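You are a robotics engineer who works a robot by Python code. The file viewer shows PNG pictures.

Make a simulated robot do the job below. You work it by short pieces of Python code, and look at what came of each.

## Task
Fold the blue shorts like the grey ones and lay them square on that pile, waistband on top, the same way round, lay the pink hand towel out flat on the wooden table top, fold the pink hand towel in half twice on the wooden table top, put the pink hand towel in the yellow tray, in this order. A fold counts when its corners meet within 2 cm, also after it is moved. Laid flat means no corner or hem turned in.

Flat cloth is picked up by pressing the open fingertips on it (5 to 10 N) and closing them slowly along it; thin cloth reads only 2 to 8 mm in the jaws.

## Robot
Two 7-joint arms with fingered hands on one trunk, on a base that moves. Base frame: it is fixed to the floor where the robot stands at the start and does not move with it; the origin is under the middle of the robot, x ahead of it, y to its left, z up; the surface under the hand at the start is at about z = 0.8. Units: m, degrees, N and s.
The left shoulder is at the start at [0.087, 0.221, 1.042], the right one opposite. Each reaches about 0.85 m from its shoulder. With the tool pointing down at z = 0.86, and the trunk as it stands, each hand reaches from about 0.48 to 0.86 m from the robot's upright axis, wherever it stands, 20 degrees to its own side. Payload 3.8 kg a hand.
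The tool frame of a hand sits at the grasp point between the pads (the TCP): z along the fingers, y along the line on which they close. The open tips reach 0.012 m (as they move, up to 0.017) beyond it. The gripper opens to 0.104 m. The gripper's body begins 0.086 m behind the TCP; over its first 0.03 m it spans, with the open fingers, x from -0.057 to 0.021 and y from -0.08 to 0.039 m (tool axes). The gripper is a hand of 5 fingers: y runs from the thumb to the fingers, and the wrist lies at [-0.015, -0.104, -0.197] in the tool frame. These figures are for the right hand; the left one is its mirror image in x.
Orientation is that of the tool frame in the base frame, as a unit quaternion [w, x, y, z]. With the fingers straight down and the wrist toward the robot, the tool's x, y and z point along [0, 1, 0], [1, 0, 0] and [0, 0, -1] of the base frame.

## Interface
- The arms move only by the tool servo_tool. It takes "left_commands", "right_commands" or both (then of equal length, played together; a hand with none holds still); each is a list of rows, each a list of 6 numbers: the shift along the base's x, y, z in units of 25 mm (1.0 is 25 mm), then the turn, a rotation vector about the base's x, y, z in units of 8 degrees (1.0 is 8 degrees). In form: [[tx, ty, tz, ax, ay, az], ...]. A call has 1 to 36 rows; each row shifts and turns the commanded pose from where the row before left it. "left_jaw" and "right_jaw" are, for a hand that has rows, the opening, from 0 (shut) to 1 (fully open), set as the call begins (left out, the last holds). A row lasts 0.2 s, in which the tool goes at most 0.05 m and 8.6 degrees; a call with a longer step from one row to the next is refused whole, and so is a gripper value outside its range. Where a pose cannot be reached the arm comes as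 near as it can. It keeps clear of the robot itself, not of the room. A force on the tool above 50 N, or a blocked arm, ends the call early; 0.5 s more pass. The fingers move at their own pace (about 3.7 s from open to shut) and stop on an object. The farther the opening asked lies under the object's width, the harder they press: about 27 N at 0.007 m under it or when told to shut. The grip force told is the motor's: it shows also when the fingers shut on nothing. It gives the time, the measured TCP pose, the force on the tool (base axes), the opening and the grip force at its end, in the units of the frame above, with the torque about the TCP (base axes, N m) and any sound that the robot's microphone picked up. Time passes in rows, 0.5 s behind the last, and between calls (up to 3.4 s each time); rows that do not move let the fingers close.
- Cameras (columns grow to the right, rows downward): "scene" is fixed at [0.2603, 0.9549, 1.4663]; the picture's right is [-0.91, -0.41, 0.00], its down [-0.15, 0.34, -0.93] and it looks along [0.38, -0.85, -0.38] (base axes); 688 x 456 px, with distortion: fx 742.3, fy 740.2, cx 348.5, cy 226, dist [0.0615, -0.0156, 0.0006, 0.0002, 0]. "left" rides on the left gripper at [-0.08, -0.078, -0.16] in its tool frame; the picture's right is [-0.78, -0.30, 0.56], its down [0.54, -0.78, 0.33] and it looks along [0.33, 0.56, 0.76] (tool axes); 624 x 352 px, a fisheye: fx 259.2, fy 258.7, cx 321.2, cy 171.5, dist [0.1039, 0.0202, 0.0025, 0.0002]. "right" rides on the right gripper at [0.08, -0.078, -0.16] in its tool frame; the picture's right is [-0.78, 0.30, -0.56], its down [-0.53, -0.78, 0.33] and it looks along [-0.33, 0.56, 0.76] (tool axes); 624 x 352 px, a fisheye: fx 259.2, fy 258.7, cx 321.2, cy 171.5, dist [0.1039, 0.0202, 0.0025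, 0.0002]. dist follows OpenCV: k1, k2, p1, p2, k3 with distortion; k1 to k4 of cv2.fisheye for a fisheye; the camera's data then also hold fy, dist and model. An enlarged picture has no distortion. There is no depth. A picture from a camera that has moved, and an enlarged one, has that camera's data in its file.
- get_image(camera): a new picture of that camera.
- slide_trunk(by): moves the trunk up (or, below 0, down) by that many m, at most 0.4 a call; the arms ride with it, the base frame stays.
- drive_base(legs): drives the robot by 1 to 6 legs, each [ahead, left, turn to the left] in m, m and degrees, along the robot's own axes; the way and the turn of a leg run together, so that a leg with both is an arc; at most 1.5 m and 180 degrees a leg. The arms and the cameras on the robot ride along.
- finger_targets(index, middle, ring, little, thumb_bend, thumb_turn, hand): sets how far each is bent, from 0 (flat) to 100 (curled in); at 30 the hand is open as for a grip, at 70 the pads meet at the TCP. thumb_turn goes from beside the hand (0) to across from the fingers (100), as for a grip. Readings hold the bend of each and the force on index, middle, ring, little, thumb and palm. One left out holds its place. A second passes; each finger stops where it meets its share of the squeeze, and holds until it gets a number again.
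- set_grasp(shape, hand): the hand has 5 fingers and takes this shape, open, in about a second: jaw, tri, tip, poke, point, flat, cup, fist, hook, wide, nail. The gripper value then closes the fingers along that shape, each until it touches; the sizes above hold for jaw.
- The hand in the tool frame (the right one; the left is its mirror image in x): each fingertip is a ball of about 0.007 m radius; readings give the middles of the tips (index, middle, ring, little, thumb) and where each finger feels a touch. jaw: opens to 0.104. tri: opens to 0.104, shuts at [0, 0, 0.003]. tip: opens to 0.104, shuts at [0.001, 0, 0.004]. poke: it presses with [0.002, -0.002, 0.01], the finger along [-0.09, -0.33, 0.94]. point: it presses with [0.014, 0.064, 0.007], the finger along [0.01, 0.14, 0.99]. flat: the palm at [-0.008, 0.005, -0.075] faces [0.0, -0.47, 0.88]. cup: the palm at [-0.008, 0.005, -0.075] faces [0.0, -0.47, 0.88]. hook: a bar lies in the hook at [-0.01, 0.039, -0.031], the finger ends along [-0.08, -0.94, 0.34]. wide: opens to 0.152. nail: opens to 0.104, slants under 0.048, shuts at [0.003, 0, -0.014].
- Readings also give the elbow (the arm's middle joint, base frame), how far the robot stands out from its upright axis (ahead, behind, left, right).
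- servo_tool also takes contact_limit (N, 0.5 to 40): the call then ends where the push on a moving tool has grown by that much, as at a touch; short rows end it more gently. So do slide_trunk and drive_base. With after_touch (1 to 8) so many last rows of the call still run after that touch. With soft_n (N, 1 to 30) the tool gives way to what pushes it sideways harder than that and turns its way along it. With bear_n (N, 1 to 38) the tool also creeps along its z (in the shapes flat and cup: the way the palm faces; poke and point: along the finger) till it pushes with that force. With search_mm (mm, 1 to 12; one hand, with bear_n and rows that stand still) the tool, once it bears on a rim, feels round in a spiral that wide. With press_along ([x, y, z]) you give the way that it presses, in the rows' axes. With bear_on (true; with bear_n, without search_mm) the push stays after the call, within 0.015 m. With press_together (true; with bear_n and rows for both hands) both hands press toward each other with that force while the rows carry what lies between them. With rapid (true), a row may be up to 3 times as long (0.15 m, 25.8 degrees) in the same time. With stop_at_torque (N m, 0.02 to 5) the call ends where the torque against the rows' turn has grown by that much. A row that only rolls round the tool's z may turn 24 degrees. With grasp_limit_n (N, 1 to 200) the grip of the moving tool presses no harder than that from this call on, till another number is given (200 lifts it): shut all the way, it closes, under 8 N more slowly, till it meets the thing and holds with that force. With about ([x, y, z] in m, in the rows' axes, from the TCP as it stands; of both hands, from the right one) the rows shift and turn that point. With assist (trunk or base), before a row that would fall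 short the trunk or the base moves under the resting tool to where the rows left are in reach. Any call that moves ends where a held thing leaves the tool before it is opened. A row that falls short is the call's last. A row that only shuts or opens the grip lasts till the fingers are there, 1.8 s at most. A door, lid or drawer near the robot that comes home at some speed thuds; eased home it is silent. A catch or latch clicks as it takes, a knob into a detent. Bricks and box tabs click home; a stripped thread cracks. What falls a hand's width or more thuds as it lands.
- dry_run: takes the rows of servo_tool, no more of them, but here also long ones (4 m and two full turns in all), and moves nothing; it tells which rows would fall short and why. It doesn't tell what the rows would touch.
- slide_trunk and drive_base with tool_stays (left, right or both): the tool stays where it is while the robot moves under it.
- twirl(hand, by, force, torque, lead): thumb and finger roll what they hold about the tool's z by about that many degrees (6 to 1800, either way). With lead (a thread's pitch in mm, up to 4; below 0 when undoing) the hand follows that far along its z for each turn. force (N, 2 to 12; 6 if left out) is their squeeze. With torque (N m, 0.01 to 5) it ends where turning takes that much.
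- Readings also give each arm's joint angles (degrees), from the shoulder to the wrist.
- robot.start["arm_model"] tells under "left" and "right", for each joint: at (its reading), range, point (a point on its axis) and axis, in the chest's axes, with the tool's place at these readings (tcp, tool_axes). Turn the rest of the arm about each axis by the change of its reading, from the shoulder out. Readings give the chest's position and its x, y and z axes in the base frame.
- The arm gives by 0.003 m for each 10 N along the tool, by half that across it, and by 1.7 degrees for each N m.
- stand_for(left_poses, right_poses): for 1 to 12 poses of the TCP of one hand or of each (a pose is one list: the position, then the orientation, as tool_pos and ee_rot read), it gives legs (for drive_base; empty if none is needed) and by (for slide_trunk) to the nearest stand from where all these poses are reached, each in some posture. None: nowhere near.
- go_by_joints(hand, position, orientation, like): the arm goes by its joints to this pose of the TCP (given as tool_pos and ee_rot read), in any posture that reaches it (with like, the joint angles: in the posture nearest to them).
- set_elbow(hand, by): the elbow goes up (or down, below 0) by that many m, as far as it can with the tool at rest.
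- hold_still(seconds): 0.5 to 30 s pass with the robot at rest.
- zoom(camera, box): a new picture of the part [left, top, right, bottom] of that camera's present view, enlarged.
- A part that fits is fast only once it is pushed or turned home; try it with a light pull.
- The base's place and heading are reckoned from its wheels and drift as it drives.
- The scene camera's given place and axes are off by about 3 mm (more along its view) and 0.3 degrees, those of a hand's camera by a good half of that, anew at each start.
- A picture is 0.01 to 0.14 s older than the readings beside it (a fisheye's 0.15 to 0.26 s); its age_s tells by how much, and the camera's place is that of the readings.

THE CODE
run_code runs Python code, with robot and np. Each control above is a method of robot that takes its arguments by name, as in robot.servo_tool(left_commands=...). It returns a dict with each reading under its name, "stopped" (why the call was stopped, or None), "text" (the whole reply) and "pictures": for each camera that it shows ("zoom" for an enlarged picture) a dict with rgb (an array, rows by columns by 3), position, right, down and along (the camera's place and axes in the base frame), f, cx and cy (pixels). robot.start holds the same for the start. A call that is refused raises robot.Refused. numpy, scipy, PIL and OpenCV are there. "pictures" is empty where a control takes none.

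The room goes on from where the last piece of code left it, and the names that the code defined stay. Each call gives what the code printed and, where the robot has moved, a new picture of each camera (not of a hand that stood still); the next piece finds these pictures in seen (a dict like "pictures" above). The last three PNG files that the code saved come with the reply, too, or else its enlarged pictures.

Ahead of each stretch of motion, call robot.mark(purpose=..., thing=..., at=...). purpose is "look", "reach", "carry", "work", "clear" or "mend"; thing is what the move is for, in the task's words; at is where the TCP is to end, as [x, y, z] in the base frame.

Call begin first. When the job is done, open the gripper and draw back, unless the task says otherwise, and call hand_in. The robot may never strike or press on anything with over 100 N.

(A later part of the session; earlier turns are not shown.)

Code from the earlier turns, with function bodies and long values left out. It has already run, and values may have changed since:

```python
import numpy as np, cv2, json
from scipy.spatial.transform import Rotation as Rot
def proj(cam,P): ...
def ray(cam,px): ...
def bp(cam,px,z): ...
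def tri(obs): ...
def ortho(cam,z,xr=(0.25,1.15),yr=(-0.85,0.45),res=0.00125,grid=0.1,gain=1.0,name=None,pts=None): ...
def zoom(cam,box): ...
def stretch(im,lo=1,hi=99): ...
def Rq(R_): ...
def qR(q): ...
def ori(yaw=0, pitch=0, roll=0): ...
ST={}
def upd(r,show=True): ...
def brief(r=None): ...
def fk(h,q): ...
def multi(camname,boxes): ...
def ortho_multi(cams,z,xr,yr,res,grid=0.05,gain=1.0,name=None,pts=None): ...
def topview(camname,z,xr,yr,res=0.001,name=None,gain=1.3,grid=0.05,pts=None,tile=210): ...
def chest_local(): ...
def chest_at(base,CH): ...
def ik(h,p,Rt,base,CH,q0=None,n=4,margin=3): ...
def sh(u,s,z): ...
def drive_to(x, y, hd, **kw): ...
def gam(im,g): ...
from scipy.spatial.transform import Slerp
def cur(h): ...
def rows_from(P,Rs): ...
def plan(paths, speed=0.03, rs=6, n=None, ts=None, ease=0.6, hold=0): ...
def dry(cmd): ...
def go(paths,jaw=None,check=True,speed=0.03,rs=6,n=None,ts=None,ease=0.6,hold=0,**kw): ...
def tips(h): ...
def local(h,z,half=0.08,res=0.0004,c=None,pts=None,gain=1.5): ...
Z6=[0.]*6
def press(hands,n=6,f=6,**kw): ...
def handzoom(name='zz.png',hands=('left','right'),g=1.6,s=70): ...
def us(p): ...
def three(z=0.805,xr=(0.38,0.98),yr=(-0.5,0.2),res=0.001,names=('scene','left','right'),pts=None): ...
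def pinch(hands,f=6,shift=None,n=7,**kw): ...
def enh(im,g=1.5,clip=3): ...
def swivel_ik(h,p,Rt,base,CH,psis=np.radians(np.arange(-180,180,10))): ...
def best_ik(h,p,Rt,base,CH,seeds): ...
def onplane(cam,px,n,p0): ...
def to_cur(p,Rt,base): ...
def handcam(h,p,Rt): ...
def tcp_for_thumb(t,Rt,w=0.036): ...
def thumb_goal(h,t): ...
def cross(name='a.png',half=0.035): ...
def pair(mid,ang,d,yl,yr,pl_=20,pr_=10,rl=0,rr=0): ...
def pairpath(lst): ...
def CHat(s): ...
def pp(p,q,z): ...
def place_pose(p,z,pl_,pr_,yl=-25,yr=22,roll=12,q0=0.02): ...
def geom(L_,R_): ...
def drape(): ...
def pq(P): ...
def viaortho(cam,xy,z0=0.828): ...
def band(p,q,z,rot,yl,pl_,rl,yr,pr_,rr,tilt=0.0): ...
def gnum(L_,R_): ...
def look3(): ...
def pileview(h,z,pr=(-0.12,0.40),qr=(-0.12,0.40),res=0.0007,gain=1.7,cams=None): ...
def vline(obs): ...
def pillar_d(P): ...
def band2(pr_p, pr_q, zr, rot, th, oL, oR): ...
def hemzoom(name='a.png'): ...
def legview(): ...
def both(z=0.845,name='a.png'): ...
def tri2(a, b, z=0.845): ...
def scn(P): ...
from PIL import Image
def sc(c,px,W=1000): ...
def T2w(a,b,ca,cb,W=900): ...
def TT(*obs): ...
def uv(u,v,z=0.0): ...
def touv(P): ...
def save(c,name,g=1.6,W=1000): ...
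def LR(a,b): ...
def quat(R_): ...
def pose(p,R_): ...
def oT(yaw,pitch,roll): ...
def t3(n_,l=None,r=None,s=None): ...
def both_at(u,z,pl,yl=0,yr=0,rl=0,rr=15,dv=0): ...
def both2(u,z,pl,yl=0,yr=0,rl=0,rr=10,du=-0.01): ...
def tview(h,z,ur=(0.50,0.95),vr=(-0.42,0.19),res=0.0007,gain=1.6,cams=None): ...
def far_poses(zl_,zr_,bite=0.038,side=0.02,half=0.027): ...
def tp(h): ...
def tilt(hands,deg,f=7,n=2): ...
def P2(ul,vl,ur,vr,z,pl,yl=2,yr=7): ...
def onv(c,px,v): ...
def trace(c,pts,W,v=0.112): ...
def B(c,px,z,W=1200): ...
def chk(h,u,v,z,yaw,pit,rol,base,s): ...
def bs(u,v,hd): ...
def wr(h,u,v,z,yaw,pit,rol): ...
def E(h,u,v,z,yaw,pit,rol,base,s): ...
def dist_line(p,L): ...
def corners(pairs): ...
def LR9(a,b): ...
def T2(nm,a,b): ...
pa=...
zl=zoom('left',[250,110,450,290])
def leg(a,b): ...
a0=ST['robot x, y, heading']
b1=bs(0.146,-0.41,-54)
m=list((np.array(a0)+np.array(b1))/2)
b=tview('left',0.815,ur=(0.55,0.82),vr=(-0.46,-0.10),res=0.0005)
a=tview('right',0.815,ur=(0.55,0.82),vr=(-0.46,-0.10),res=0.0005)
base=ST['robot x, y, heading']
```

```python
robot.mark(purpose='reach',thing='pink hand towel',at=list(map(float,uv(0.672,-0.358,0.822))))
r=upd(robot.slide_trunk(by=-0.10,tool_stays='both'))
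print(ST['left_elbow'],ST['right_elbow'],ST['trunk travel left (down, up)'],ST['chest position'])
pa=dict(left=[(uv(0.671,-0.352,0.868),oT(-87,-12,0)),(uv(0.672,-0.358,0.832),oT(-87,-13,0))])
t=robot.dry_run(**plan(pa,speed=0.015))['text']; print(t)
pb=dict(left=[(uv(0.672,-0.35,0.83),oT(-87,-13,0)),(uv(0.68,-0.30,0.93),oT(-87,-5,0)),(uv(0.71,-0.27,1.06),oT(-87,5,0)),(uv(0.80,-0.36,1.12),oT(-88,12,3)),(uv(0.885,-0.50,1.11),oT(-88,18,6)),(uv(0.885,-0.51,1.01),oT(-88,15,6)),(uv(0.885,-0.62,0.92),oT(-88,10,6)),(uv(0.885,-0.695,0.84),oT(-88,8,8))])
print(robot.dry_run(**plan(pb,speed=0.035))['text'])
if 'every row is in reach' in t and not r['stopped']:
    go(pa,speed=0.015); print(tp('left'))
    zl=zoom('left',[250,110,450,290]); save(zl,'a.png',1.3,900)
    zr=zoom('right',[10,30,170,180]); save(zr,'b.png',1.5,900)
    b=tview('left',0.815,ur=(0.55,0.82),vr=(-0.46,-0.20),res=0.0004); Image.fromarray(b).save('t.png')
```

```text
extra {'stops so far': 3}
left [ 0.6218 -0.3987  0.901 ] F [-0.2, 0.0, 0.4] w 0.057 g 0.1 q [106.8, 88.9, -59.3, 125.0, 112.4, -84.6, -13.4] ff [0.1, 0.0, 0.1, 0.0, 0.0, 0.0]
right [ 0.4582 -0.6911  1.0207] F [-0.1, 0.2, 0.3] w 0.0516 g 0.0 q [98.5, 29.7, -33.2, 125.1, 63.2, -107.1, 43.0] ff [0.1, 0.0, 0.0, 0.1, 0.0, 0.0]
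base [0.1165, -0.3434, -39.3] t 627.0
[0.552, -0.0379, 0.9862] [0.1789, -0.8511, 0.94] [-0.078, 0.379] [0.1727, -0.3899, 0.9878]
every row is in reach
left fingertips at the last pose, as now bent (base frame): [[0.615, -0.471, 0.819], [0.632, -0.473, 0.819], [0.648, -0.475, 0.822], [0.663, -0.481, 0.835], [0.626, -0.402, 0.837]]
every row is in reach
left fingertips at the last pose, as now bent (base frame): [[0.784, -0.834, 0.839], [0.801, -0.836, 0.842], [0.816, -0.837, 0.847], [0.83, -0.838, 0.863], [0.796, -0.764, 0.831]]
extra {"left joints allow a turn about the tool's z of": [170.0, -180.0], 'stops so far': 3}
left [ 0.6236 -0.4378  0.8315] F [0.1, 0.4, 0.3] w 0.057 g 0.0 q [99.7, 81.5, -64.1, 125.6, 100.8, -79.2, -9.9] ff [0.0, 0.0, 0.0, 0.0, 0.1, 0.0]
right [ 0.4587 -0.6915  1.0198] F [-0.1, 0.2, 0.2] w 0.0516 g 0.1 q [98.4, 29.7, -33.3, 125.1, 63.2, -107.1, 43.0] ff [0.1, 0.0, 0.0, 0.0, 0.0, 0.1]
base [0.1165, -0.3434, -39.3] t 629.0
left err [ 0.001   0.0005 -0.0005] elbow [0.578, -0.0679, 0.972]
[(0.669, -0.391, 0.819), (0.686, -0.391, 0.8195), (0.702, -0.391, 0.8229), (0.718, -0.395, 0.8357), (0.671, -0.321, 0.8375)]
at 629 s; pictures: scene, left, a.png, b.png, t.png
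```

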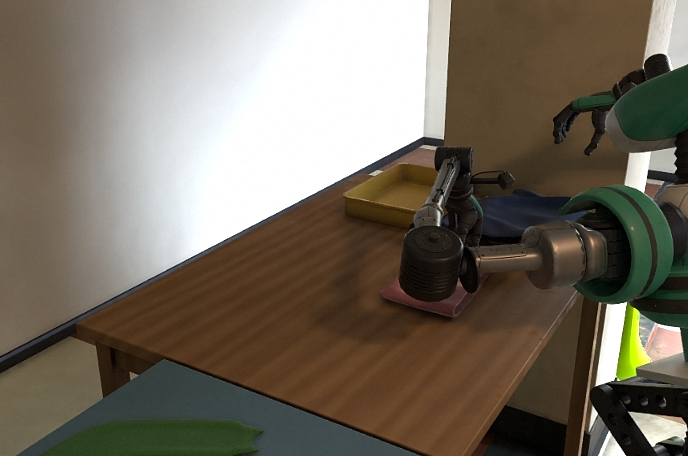

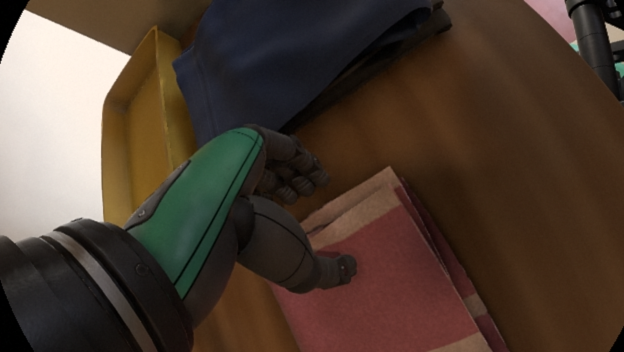

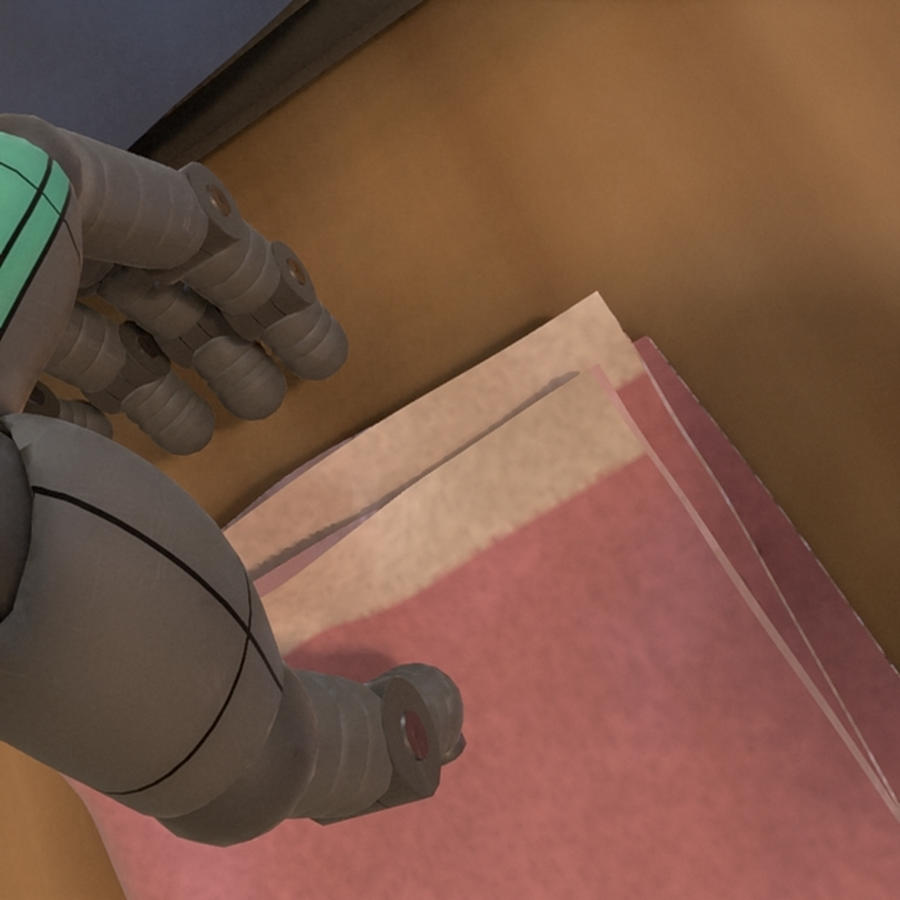

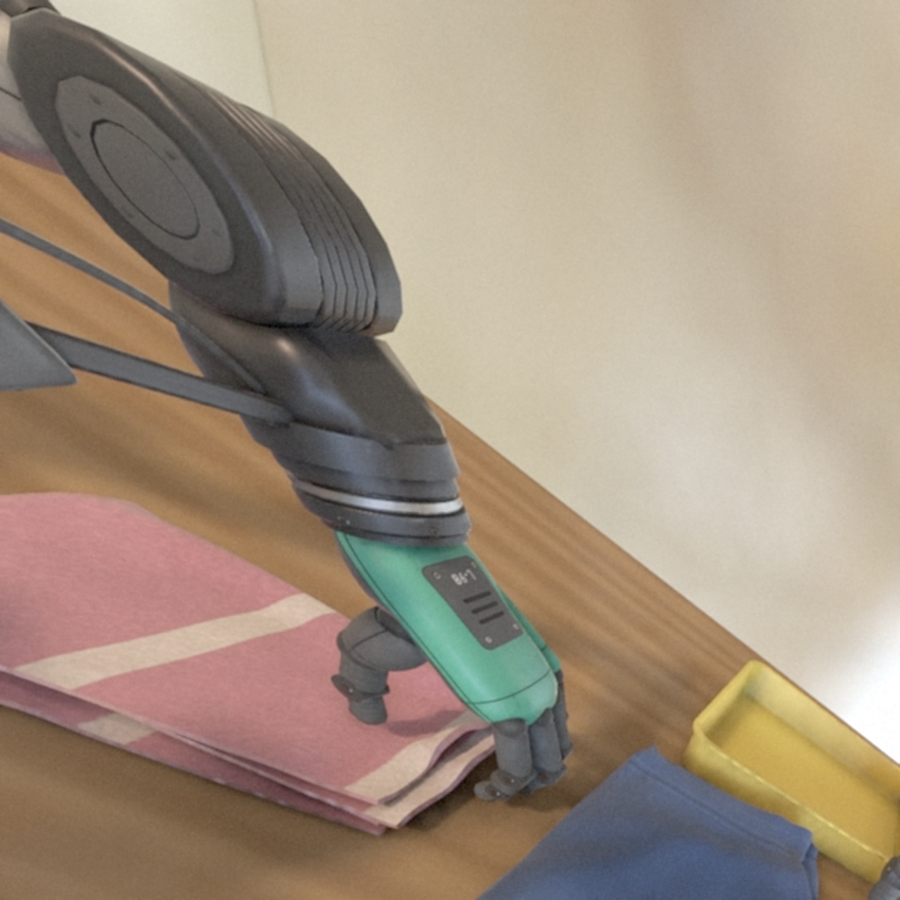

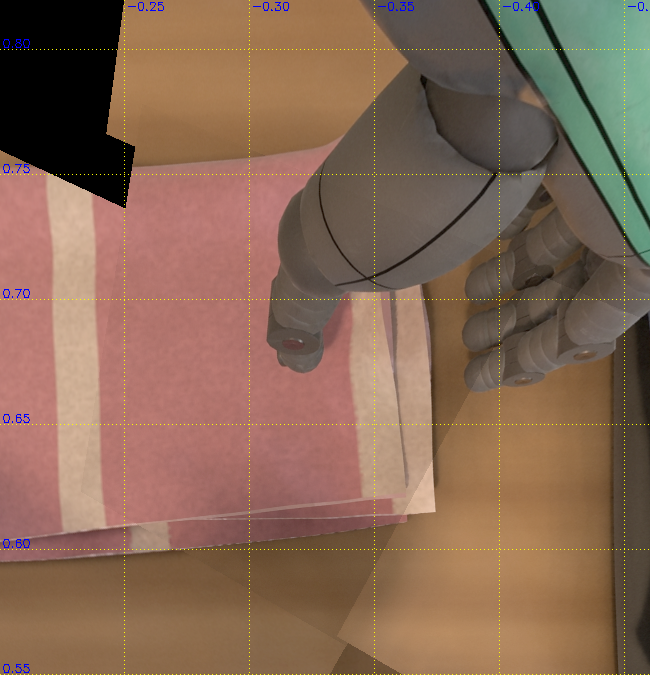

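```python
go(dict(left=[(uv(0.672,-0.357,0.825),oT(-87,-13,0))]),speed=0.005,n=2)
press(['left'],n=7,f=8)
print(tp('left'),ST['left_torque'],ST['left_finger forces'],ST.get('left_touch'))
zl=zoom('left',[250,110,450,290]); save(zl,'a.png',1.3,900)
zr=zoom('right',[50,110,130,175]); save(zr,'b.png',1.5,900)
```

```text
extra {"left joints allow a turn about the tool's z of": [170.0, -180.0], 'stops so far': 3}
left [ 0.6223 -0.4376  0.8247] F [-0.5, 0.1, 0.1] w 0.057 g 0.1 q [98.8, 81.9, -64.5, 125.8, 100.9, -78.0, -10.8] ff [0.0, 0.1, 0.1, 0.0, 0.0, 0.1]
right [ 0.4587 -0.6915  1.0198] F [-0.1, 0.3, 0.0] w 0.0516 g 0.1 q [98.4, 29.7, -33.3, 125.1, 63.1, -107.1, 43.0] ff [0.0, 0.0, 0.1, 0.0, 0.0, 0.1]
base [0.1165, -0.3434, -39.3] t 629.6
left err [-0.0004 -0.0003 -0.0003] elbow [0.5761, -0.0659, 0.9709]
extra {'left_mean force': [-0.21, -0.87, 5.97], 'left_touch': [[-0.0097, 0.0365, 0.0114], None, None, None, None], 'right_mean force': [-0.06, 0.24, 0.02], "left joints allow a turn about the tool's z of": [170.0, -170.0], 'stops so far': 3}
left [ 0.6231 -0.4367  0.8197] F [-0.3, -0.7, 8.3] w 0.057 g 0.1 q [97.8, 83.0, -64.8, 126.2, 100.7, -76.3, -11.6] ff [8.2, 0.1, 0.1, 0.0, 0.1, 0.0]
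right [ 0.458  -0.6917  1.0197] F [0.0, 0.1, -0.1] w 0.0516 g 0.0 q [98.3, 29.8, -33.3, 125.2, 63.1, -107.0, 43.0] ff [0.1, 0.0, 0.1, 0.0, 0.0, 0.0]
base [0.1165, -0.3434, -39.3] t 631.5
[(0.668, -0.39, 0.8078), (0.685, -0.39, 0.8083), (0.701, -0.39, 0.8116), (0.718, -0.394, 0.8244), (0.671, -0.32, 0.8251)] [-0.28, 0.07, 0.04] [8.2, 0.1, 0.1, 0.0, 0.1, 0.0] [[-0.0097, 0.0365, 0.0114], None, None, None, None]
at 632 s; pictures: scene, left, a.png, b.png
```

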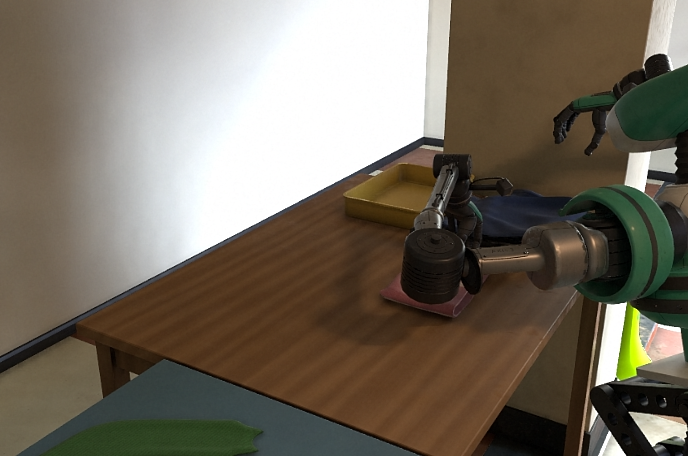

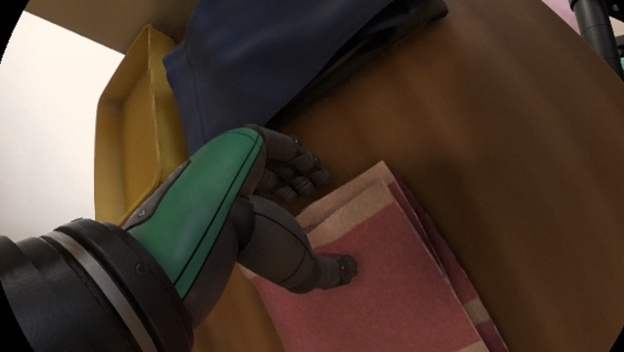

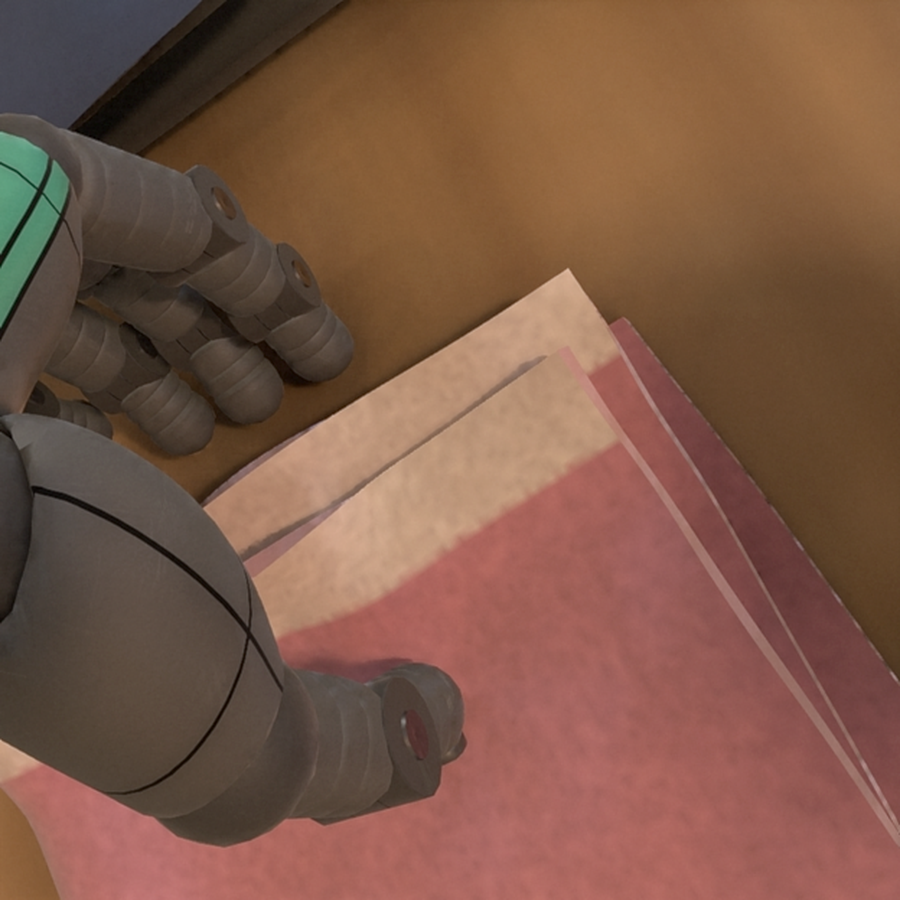

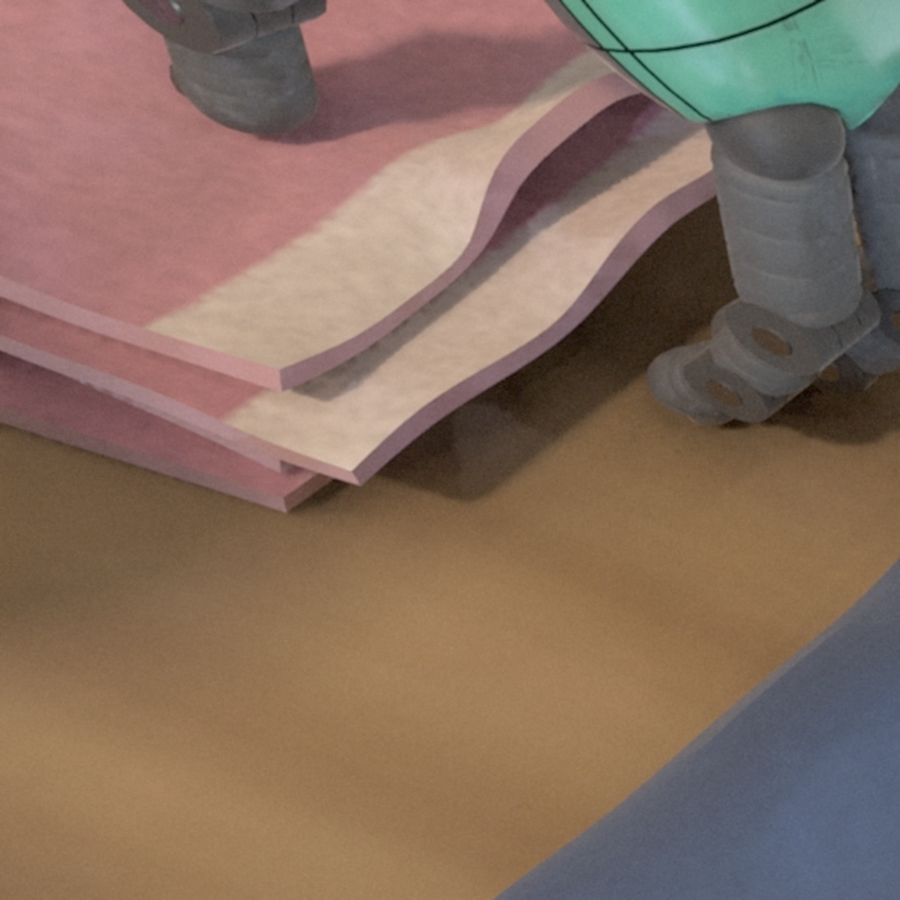

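```python
robot.mark(purpose='work',thing='pink hand towel',at=list(map(float,uv(0.671,-0.339,0.818))))
pinch(['left'],f=8,shift=dict(left=-0.018),n=11)
print(tp('left'),ST['left_torque'],ST['left_finger forces'])
zl=zoom('left',[250,110,450,290]); save(zl,'a.png',1.4,900)
zr=zoom('right',[40,95,130,175]); save(zr,'b.png',1.5,900)
```

```text
extra {"left joints allow a turn about the tool's z of": [170.0, -170.0], 'stops so far': 3}
left [ 0.6232 -0.4182  0.8161] F [-0.6, -2.4, 6.2] w 0.0 g 26.9 q [96.9, 86.8, -64.5, 127.7, 102.0, -75.9, -13.9] ff [0.0, 0.0, 0.1, 0.0, 0.0, 0.1]
right [ 0.4579 -0.6918  1.0197] F [-0.1, 0.2, 0.0] w 0.0516 g 0.1 q [98.3, 29.8, -33.3, 125.2, 63.2, -107.1, 43.0] ff [0.0, 0.0, 0.0, 0.1, 0.1, 0.0]
base [0.1165, -0.3434, -39.3] t 637.0
[(0.664, -0.337, 0.813), (0.68, -0.337, 0.8107), (0.698, -0.337, 0.8158), (0.713, -0.341, 0.8272), (0.671, -0.32, 0.8178)] [0.1, -0.05, 0.01] [0.0, 0.0, 0.1, 0.0, 0.0, 0.1]
at 637 s; pictures: scene, left, a.png, b.png
```

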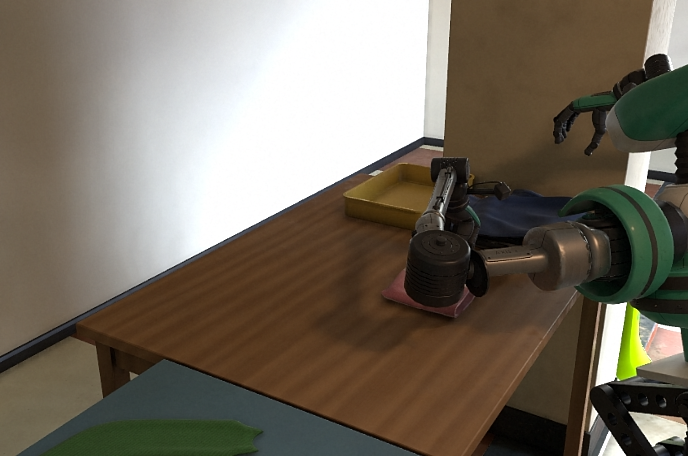

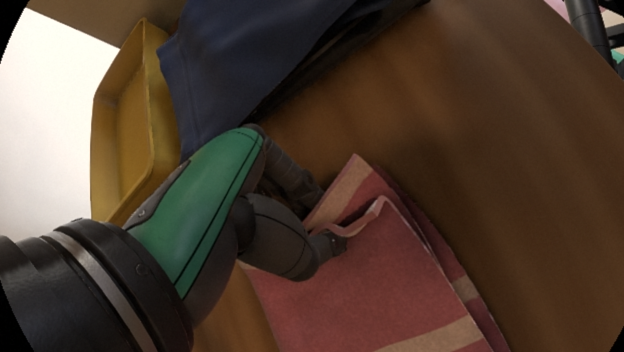

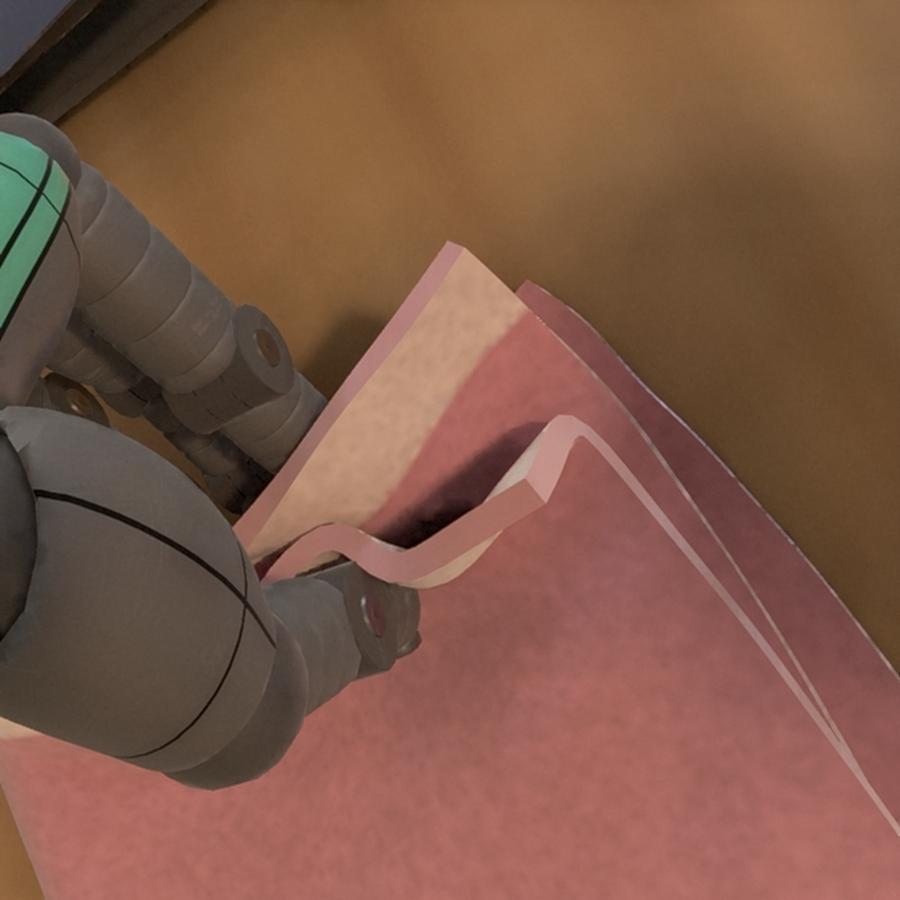

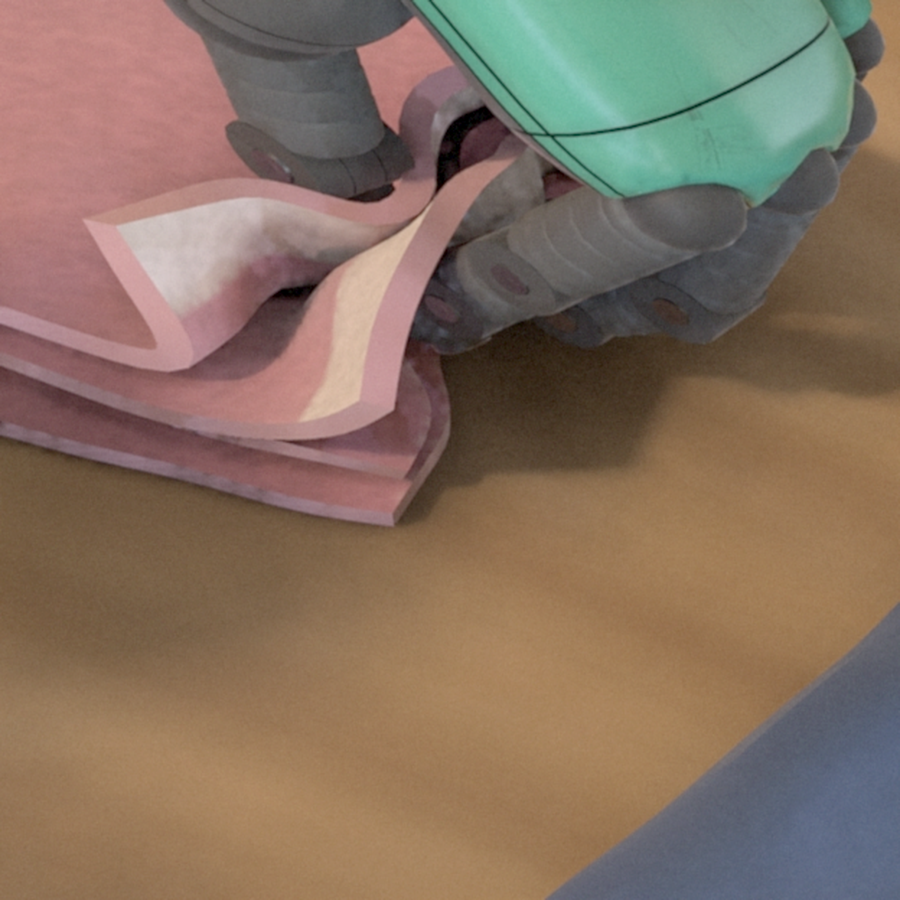

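```python
robot.mark(purpose='carry',thing='pink hand towel',at=list(map(float,uv(0.885,-0.695,0.84))))
go(dict(left=[(uv(0.671,-0.332,0.855),oT(-87,-13,0))]),speed=0.008)
print(tp('left'),ST['left_torque'],ST['left_wrist_force'])
zl=zoom('left',[250,110,450,290]); save(zl,'a.png',1.4,900)
zr=zoom('right',[40,85,130,165]); save(zr,'b.png',1.5,900)
```

```text
extra {"left joints allow a turn about the tool's z of": [160.0, -80.0], 'stops so far': 3}
left [ 0.6247 -0.4111  0.852 ] F [0.0, 0.3, -0.3] w 0.0 g 26.6 q [99.7, 86.5, -60.6, 126.1, 106.0, -81.3, -13.8] ff [0.0, 0.0, 0.1, 0.0, 0.0, 0.0]
right [ 0.4584 -0.6916  1.0197] F [-0.1, 0.2, -0.2] w 0.0516 g 0.0 q [98.4, 29.8, -33.2, 125.2, 63.2, -107.1, 43.0] ff [0.0, 0.0, 0.1, 0.1, 0.0, 0.1]
base [0.1165, -0.3434, -39.3] t 638.7
left err [-0.0001  0.0013 -0.003 ] elbow [0.562, -0.048, 0.979]
[(0.665, -0.33, 0.8489), (0.681, -0.33, 0.8466), (0.698, -0.33, 0.8517), (0.714, -0.334, 0.863), (0.671, -0.312, 0.8537)] [-0.06, 0.0, 0.01] [0.0, 0.3, -0.3]
at 639 s; pictures: scene, left, a.png, b.png
```

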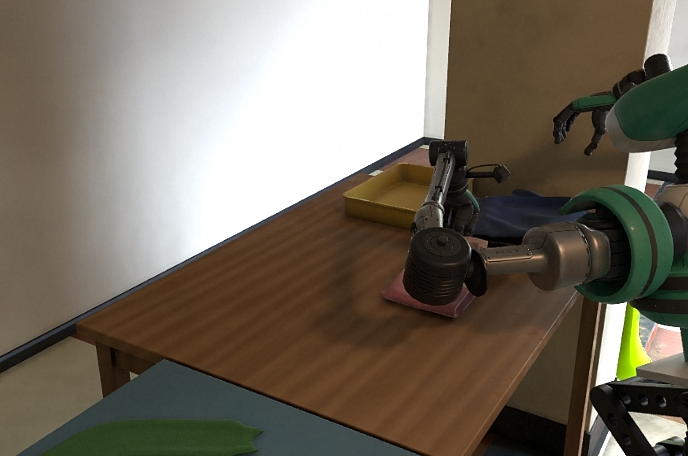

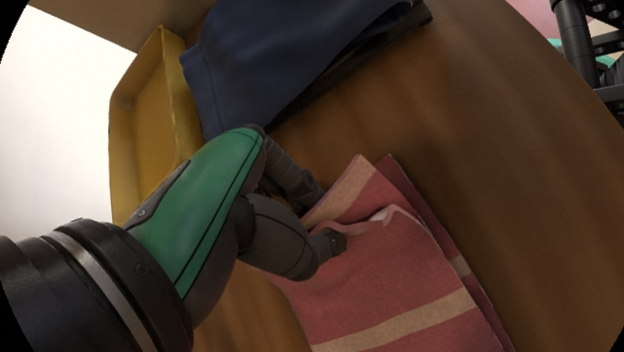

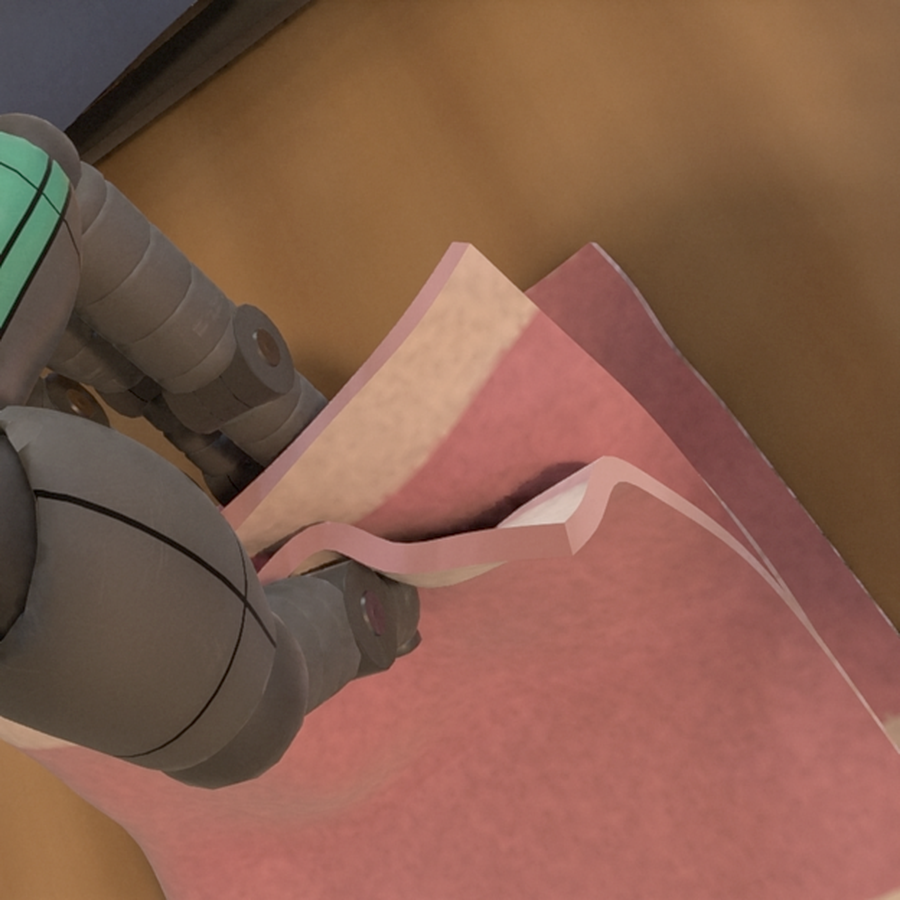

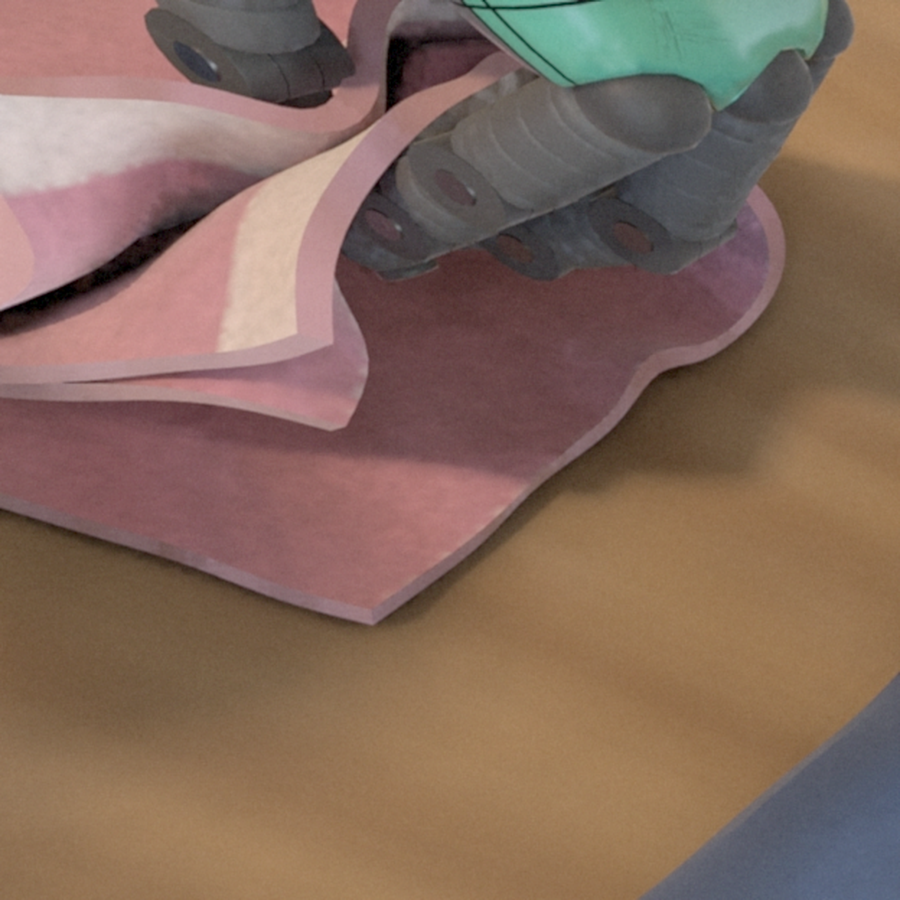

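```python
robot.mark(purpose='mend',thing='pink hand towel',at=list(map(float,uv(0.669,-0.35,0.83))))
off=np.array([0,0,0.003])
go(dict(left=[(uv(0.669,-0.338,0.822)+off,oT(-87,-12,0))]),speed=0.008)
print(tp('left'),ST['left_wrist_force'])
go(dict(left=[(uv(0.669,-0.351,0.829)+off,oT(-87,-7,0))]),jaw=dict(left=0.70),n=9,hold=3,ease=0)
print(tp('left'),ST['left_wrist_force'],ST['left_grasp_force'])
zl=zoom('left',[250,110,450,290]); save(zl,'a.png',1.4,900)
zr=zoom('right',[40,95,130,175]); save(zr,'b.png',1.5,900)
b=tview('left',0.815,ur=(0.55,0.82),vr=(-0.46,-0.20),res=0.0004); Image.fromarray(b).save('t.png')
```

```text
extra {"left joints allow a turn about the tool's z of": [170.0, -170.0], 'stops so far': 3}
left [ 0.6226 -0.4185  0.8253] F [0.2, -0.1, 0.5] w 0.0 g 27.3 q [96.7, 86.7, -62.5, 127.6, 102.9, -76.9, -13.6] ff [0.1, 0.0, 0.1, 0.1, 0.0, 0.0]
right [ 0.4585 -0.6918  1.0196] F [-0.2, 0.2, 0.0] w 0.0516 g 0.0 q [98.3, 29.8, -33.3, 125.2, 63.2, -107.1, 43.0] ff [0.1, 0.1, 0.0, 0.0, 0.0, 0.1]
base [0.1165, -0.3434, -39.3] t 640.3
left err [ 0.0005 -0.0004  0.0003] elbow [0.5611, -0.0482, 0.976]
[(0.664, -0.337, 0.8222), (0.68, -0.337, 0.8199), (0.697, -0.337, 0.8251), (0.713, -0.341, 0.8366), (0.669, -0.321, 0.8264)] [0.2, -0.1, 0.5]
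extra {'left_mean force': [-0.08, 0.29, 0.33], 'right_mean force': [-0.11, 0.2, -0.01], "left joints allow a turn about the tool's z of": [170.0, -90.0], 'stops so far': 3}
left [ 0.6204 -0.4312  0.831 ] F [-0.1, 0.4, 0.4] w 0.0738 g 0.1 q [95.9, 89.0, -62.2, 128.3, 105.7, -70.5, -15.3] ff [0.1, 0.0, 0.1, 0.1, 0.0, 0.1]
right [ 0.4585 -0.6917  1.0195] F [-0.1, 0.1, 0.0] w 0.0516 g 0.0 q [98.3, 29.8, -33.3, 125.2, 63.2, -107.1, 43.0] ff [0.1, 0.2, 0.0, 0.0, 0.0, 0.0]
base [0.1165, -0.3434, -39.3] t 642.8
left err [-0.0001 -0.0002 -0.001 ] elbow [0.553, -0.0391, 0.979]
[(0.665, -0.394, 0.8225), (0.682, -0.394, 0.8217), (0.697, -0.393, 0.8252), (0.714, -0.396, 0.8378), (0.666, -0.306, 0.8338)] [-0.1, 0.4, 0.4] 0.1
at 643 s; pictures: scene, left, a.png, b.png, t.png
```

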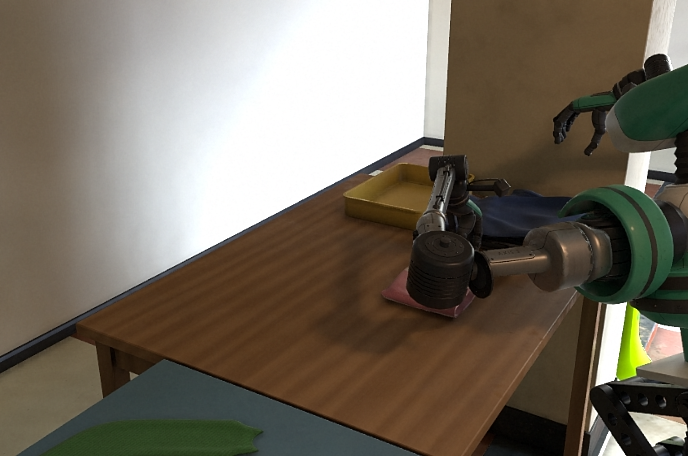

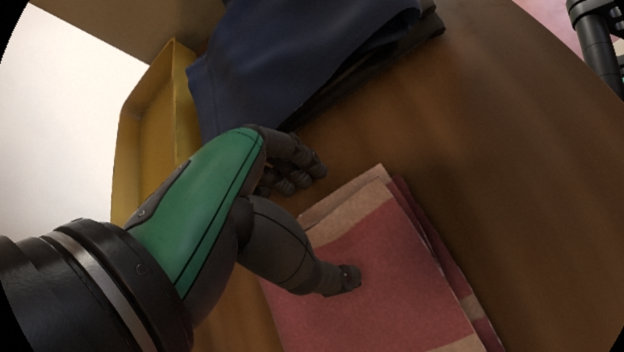

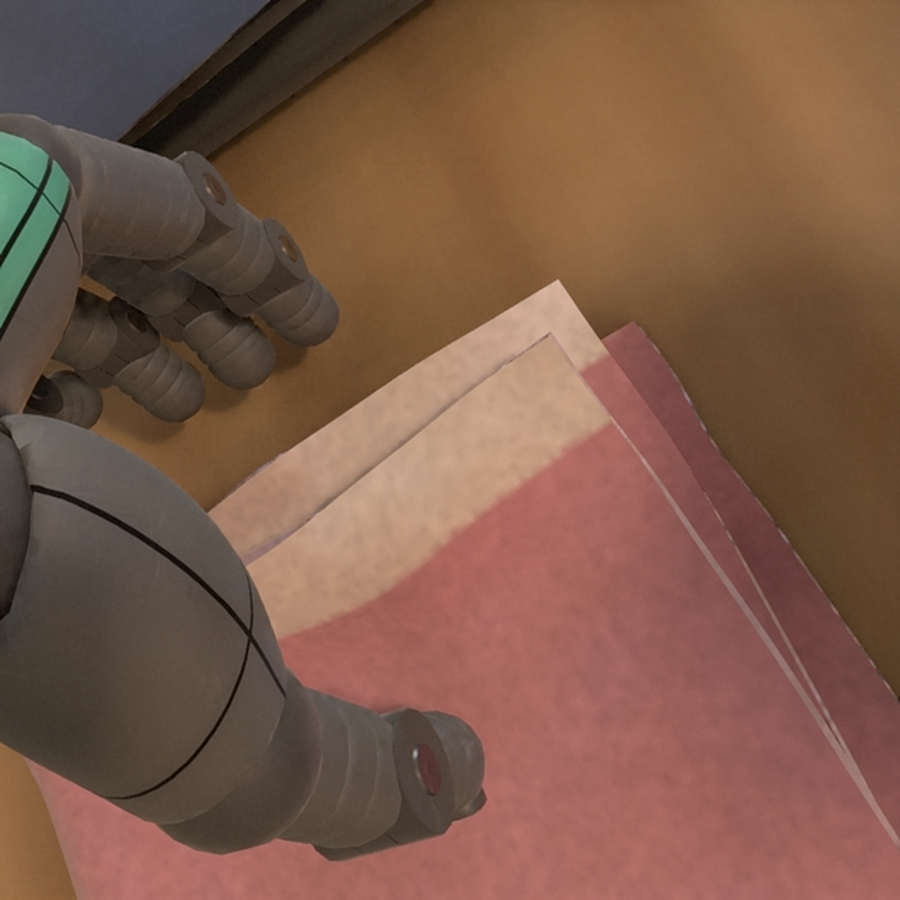

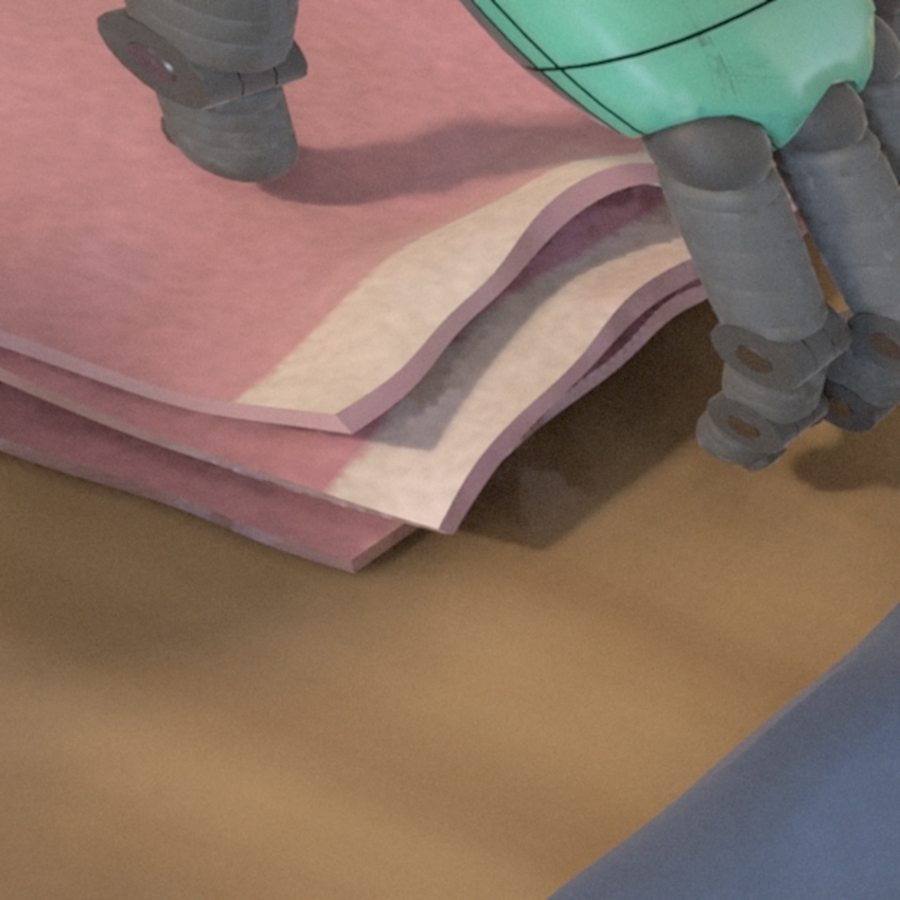

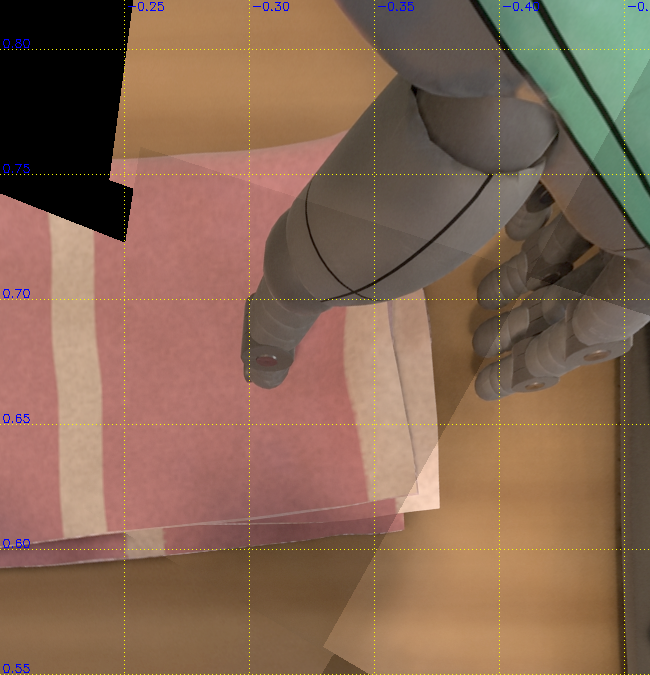

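```python
C=corners([((638,322),(353,570)),((560,280),(455,528)),((552,334),(352,428))])
```

```text
1 [ 0.6106 -0.3666  0.8001] [0.0012 0.0012]
2 [ 0.6189 -0.3769  0.8137] [0.0023 0.0023]
3 [ 0.6209 -0.3615  0.8302] [0.0016 0.0016]
1 2 3d 0.0190 xy 0.0132
1 3 3d 0.0322 xy 0.0115
2 3 3d 0.0226 xy 0.0155
at 643 s; pictures: none, as the robot has not moved
```

```python
def tcp_for(w,pit,vth=-0.303,u=0.670,zf=0.8042,yaw=-87):
    R_=oT(yaw,pit,0); f=R_@[0,w/2+0.0072,0.0038]; t=R_@[0,-(w/2+0.0078),0.003]
    p=uv(u,vth)-t; p[2]=zf-f[2]; return p,R_
pitf=lambda w: float(np.interp(w,[0,0.015,0.03,0.05,0.073],[-24,-23,-17.5,-12,-9.5]))
def play(poses,jaw=None,hold=2):
    global CMD
    P=[CMD[0]]+[p for p,_ in poses]; Rs=[CMD[1]]+[r for _,r in poses]
    kw={} if jaw is None else dict(left_jaw=float(jaw))
    r=upd(robot.servo_tool(left_commands=rows_from(P,Rs)+[Z6]*hold,**kw)); CMD=poses[-1]
    print(tp('left'),'T',ST['left_torque'],'touch',r.get('left_touch')); return r
CMD=cur('left')
robot.mark(purpose='work',thing='pink hand towel',at=list(map(float,tcp_for(0,-24)[0])))
p1,R1=tcp_for(0.0738,-9.5)
sl=Slerp([0,1],Rot.from_matrix([CMD[1],R1]))
play([(CMD[0]+(p1-CMD[0])*s,sl(min(1,s*1.3)).as_matrix()) for s in (0.3,0.55,0.75,0.9,1.0)])
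if 3<ST['left_wrist_force'][2]<14:
    play([tcp_for(w,pitf(w)) for w in np.linspace(0.0738,0.036,8)[1:]],jaw=0.036/0.1055)
zl=zoom('left',[250,110,450,290]); save(zl,'a.png',1.4,900)
zr=zoom('right',[40,95,130,175]); save(zr,'b.png',1.5,900)
```

```text
extra {'left_mean force': [-1.68, -1.07, 7.67], 'left_touch': [[-0.0099, 0.0474, 0.0112], [0.0076, 0.0445, 0.0123], None, None, None], 'right_mean force': [-0.19, 0.2, 0.01], "left joints allow a turn about the tool's z of": [170.0, -90.0], 'stops so far': 3}
left [ 0.6232 -0.4288  0.8194] F [-2.0, -1.3, 7.6] w 0.0702 g 0.0 q [94.9, 87.6, -62.7, 127.9, 102.9, -71.9, -14.6] ff [0.6, 6.2, 0.0, 0.0, 0.0, 0.0]
right [ 0.4577 -0.6917  1.0196] F [-0.1, 0.1, 0.0] w 0.0516 g 0.1 q [98.3, 29.8, -33.3, 125.2, 63.1, -107.1, 43.0] ff [0.1, 0.0, 0.1, 0.0, 0.1, 0.0]
base [0.1165, -0.3434, -39.4] t 644.5
[(0.667, -0.39, 0.8083), (0.685, -0.391, 0.8083), (0.7, -0.39, 0.8119), (0.716, -0.394, 0.8245), (0.669, -0.304, 0.8248)] T [-0.22, -0.02, -0.04] touch [[-0.0099, 0.0474, 0.0112], [0.0076, 0.0445, 0.0123], None, None, None]
extra {'left_mean force': [-0.33, -1.76, 4.28], 'right_mean force': [-0.1, 0.22, 0.38], "left joints allow a turn about the tool's z of": [170.0, -80.0], 'stops so far': 3}
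left [ 0.6252 -0.4097  0.8172] F [-0.2, -1.7, 4.3] w 0.0201 g 1.1 q [95.3, 85.9, -62.0, 127.3, 100.8, -79.7, -12.9] ff [0.0, 0.0, 0.1, 0.1, 0.0, 0.0]
right [ 0.458  -0.6919  1.0197] F [-0.2, 0.3, 0.4] w 0.0516 g 0.1 q [98.3, 29.8, -33.3, 125.2, 63.2, -107.1, 43.0] ff [0.1, 0.0, 0.1, 0.0, 0.0, 0.1]
base [0.1165, -0.3434, -39.3] t 646.6
[(0.666, -0.346, 0.8089), (0.683, -0.344, 0.8092), (0.699, -0.341, 0.814), (0.714, -0.344, 0.8252), (0.67, -0.315, 0.8183)] T [0.04, 0.01, 0.02] touch None
at 647 s; pictures: scene, left, a.png, b.png
```

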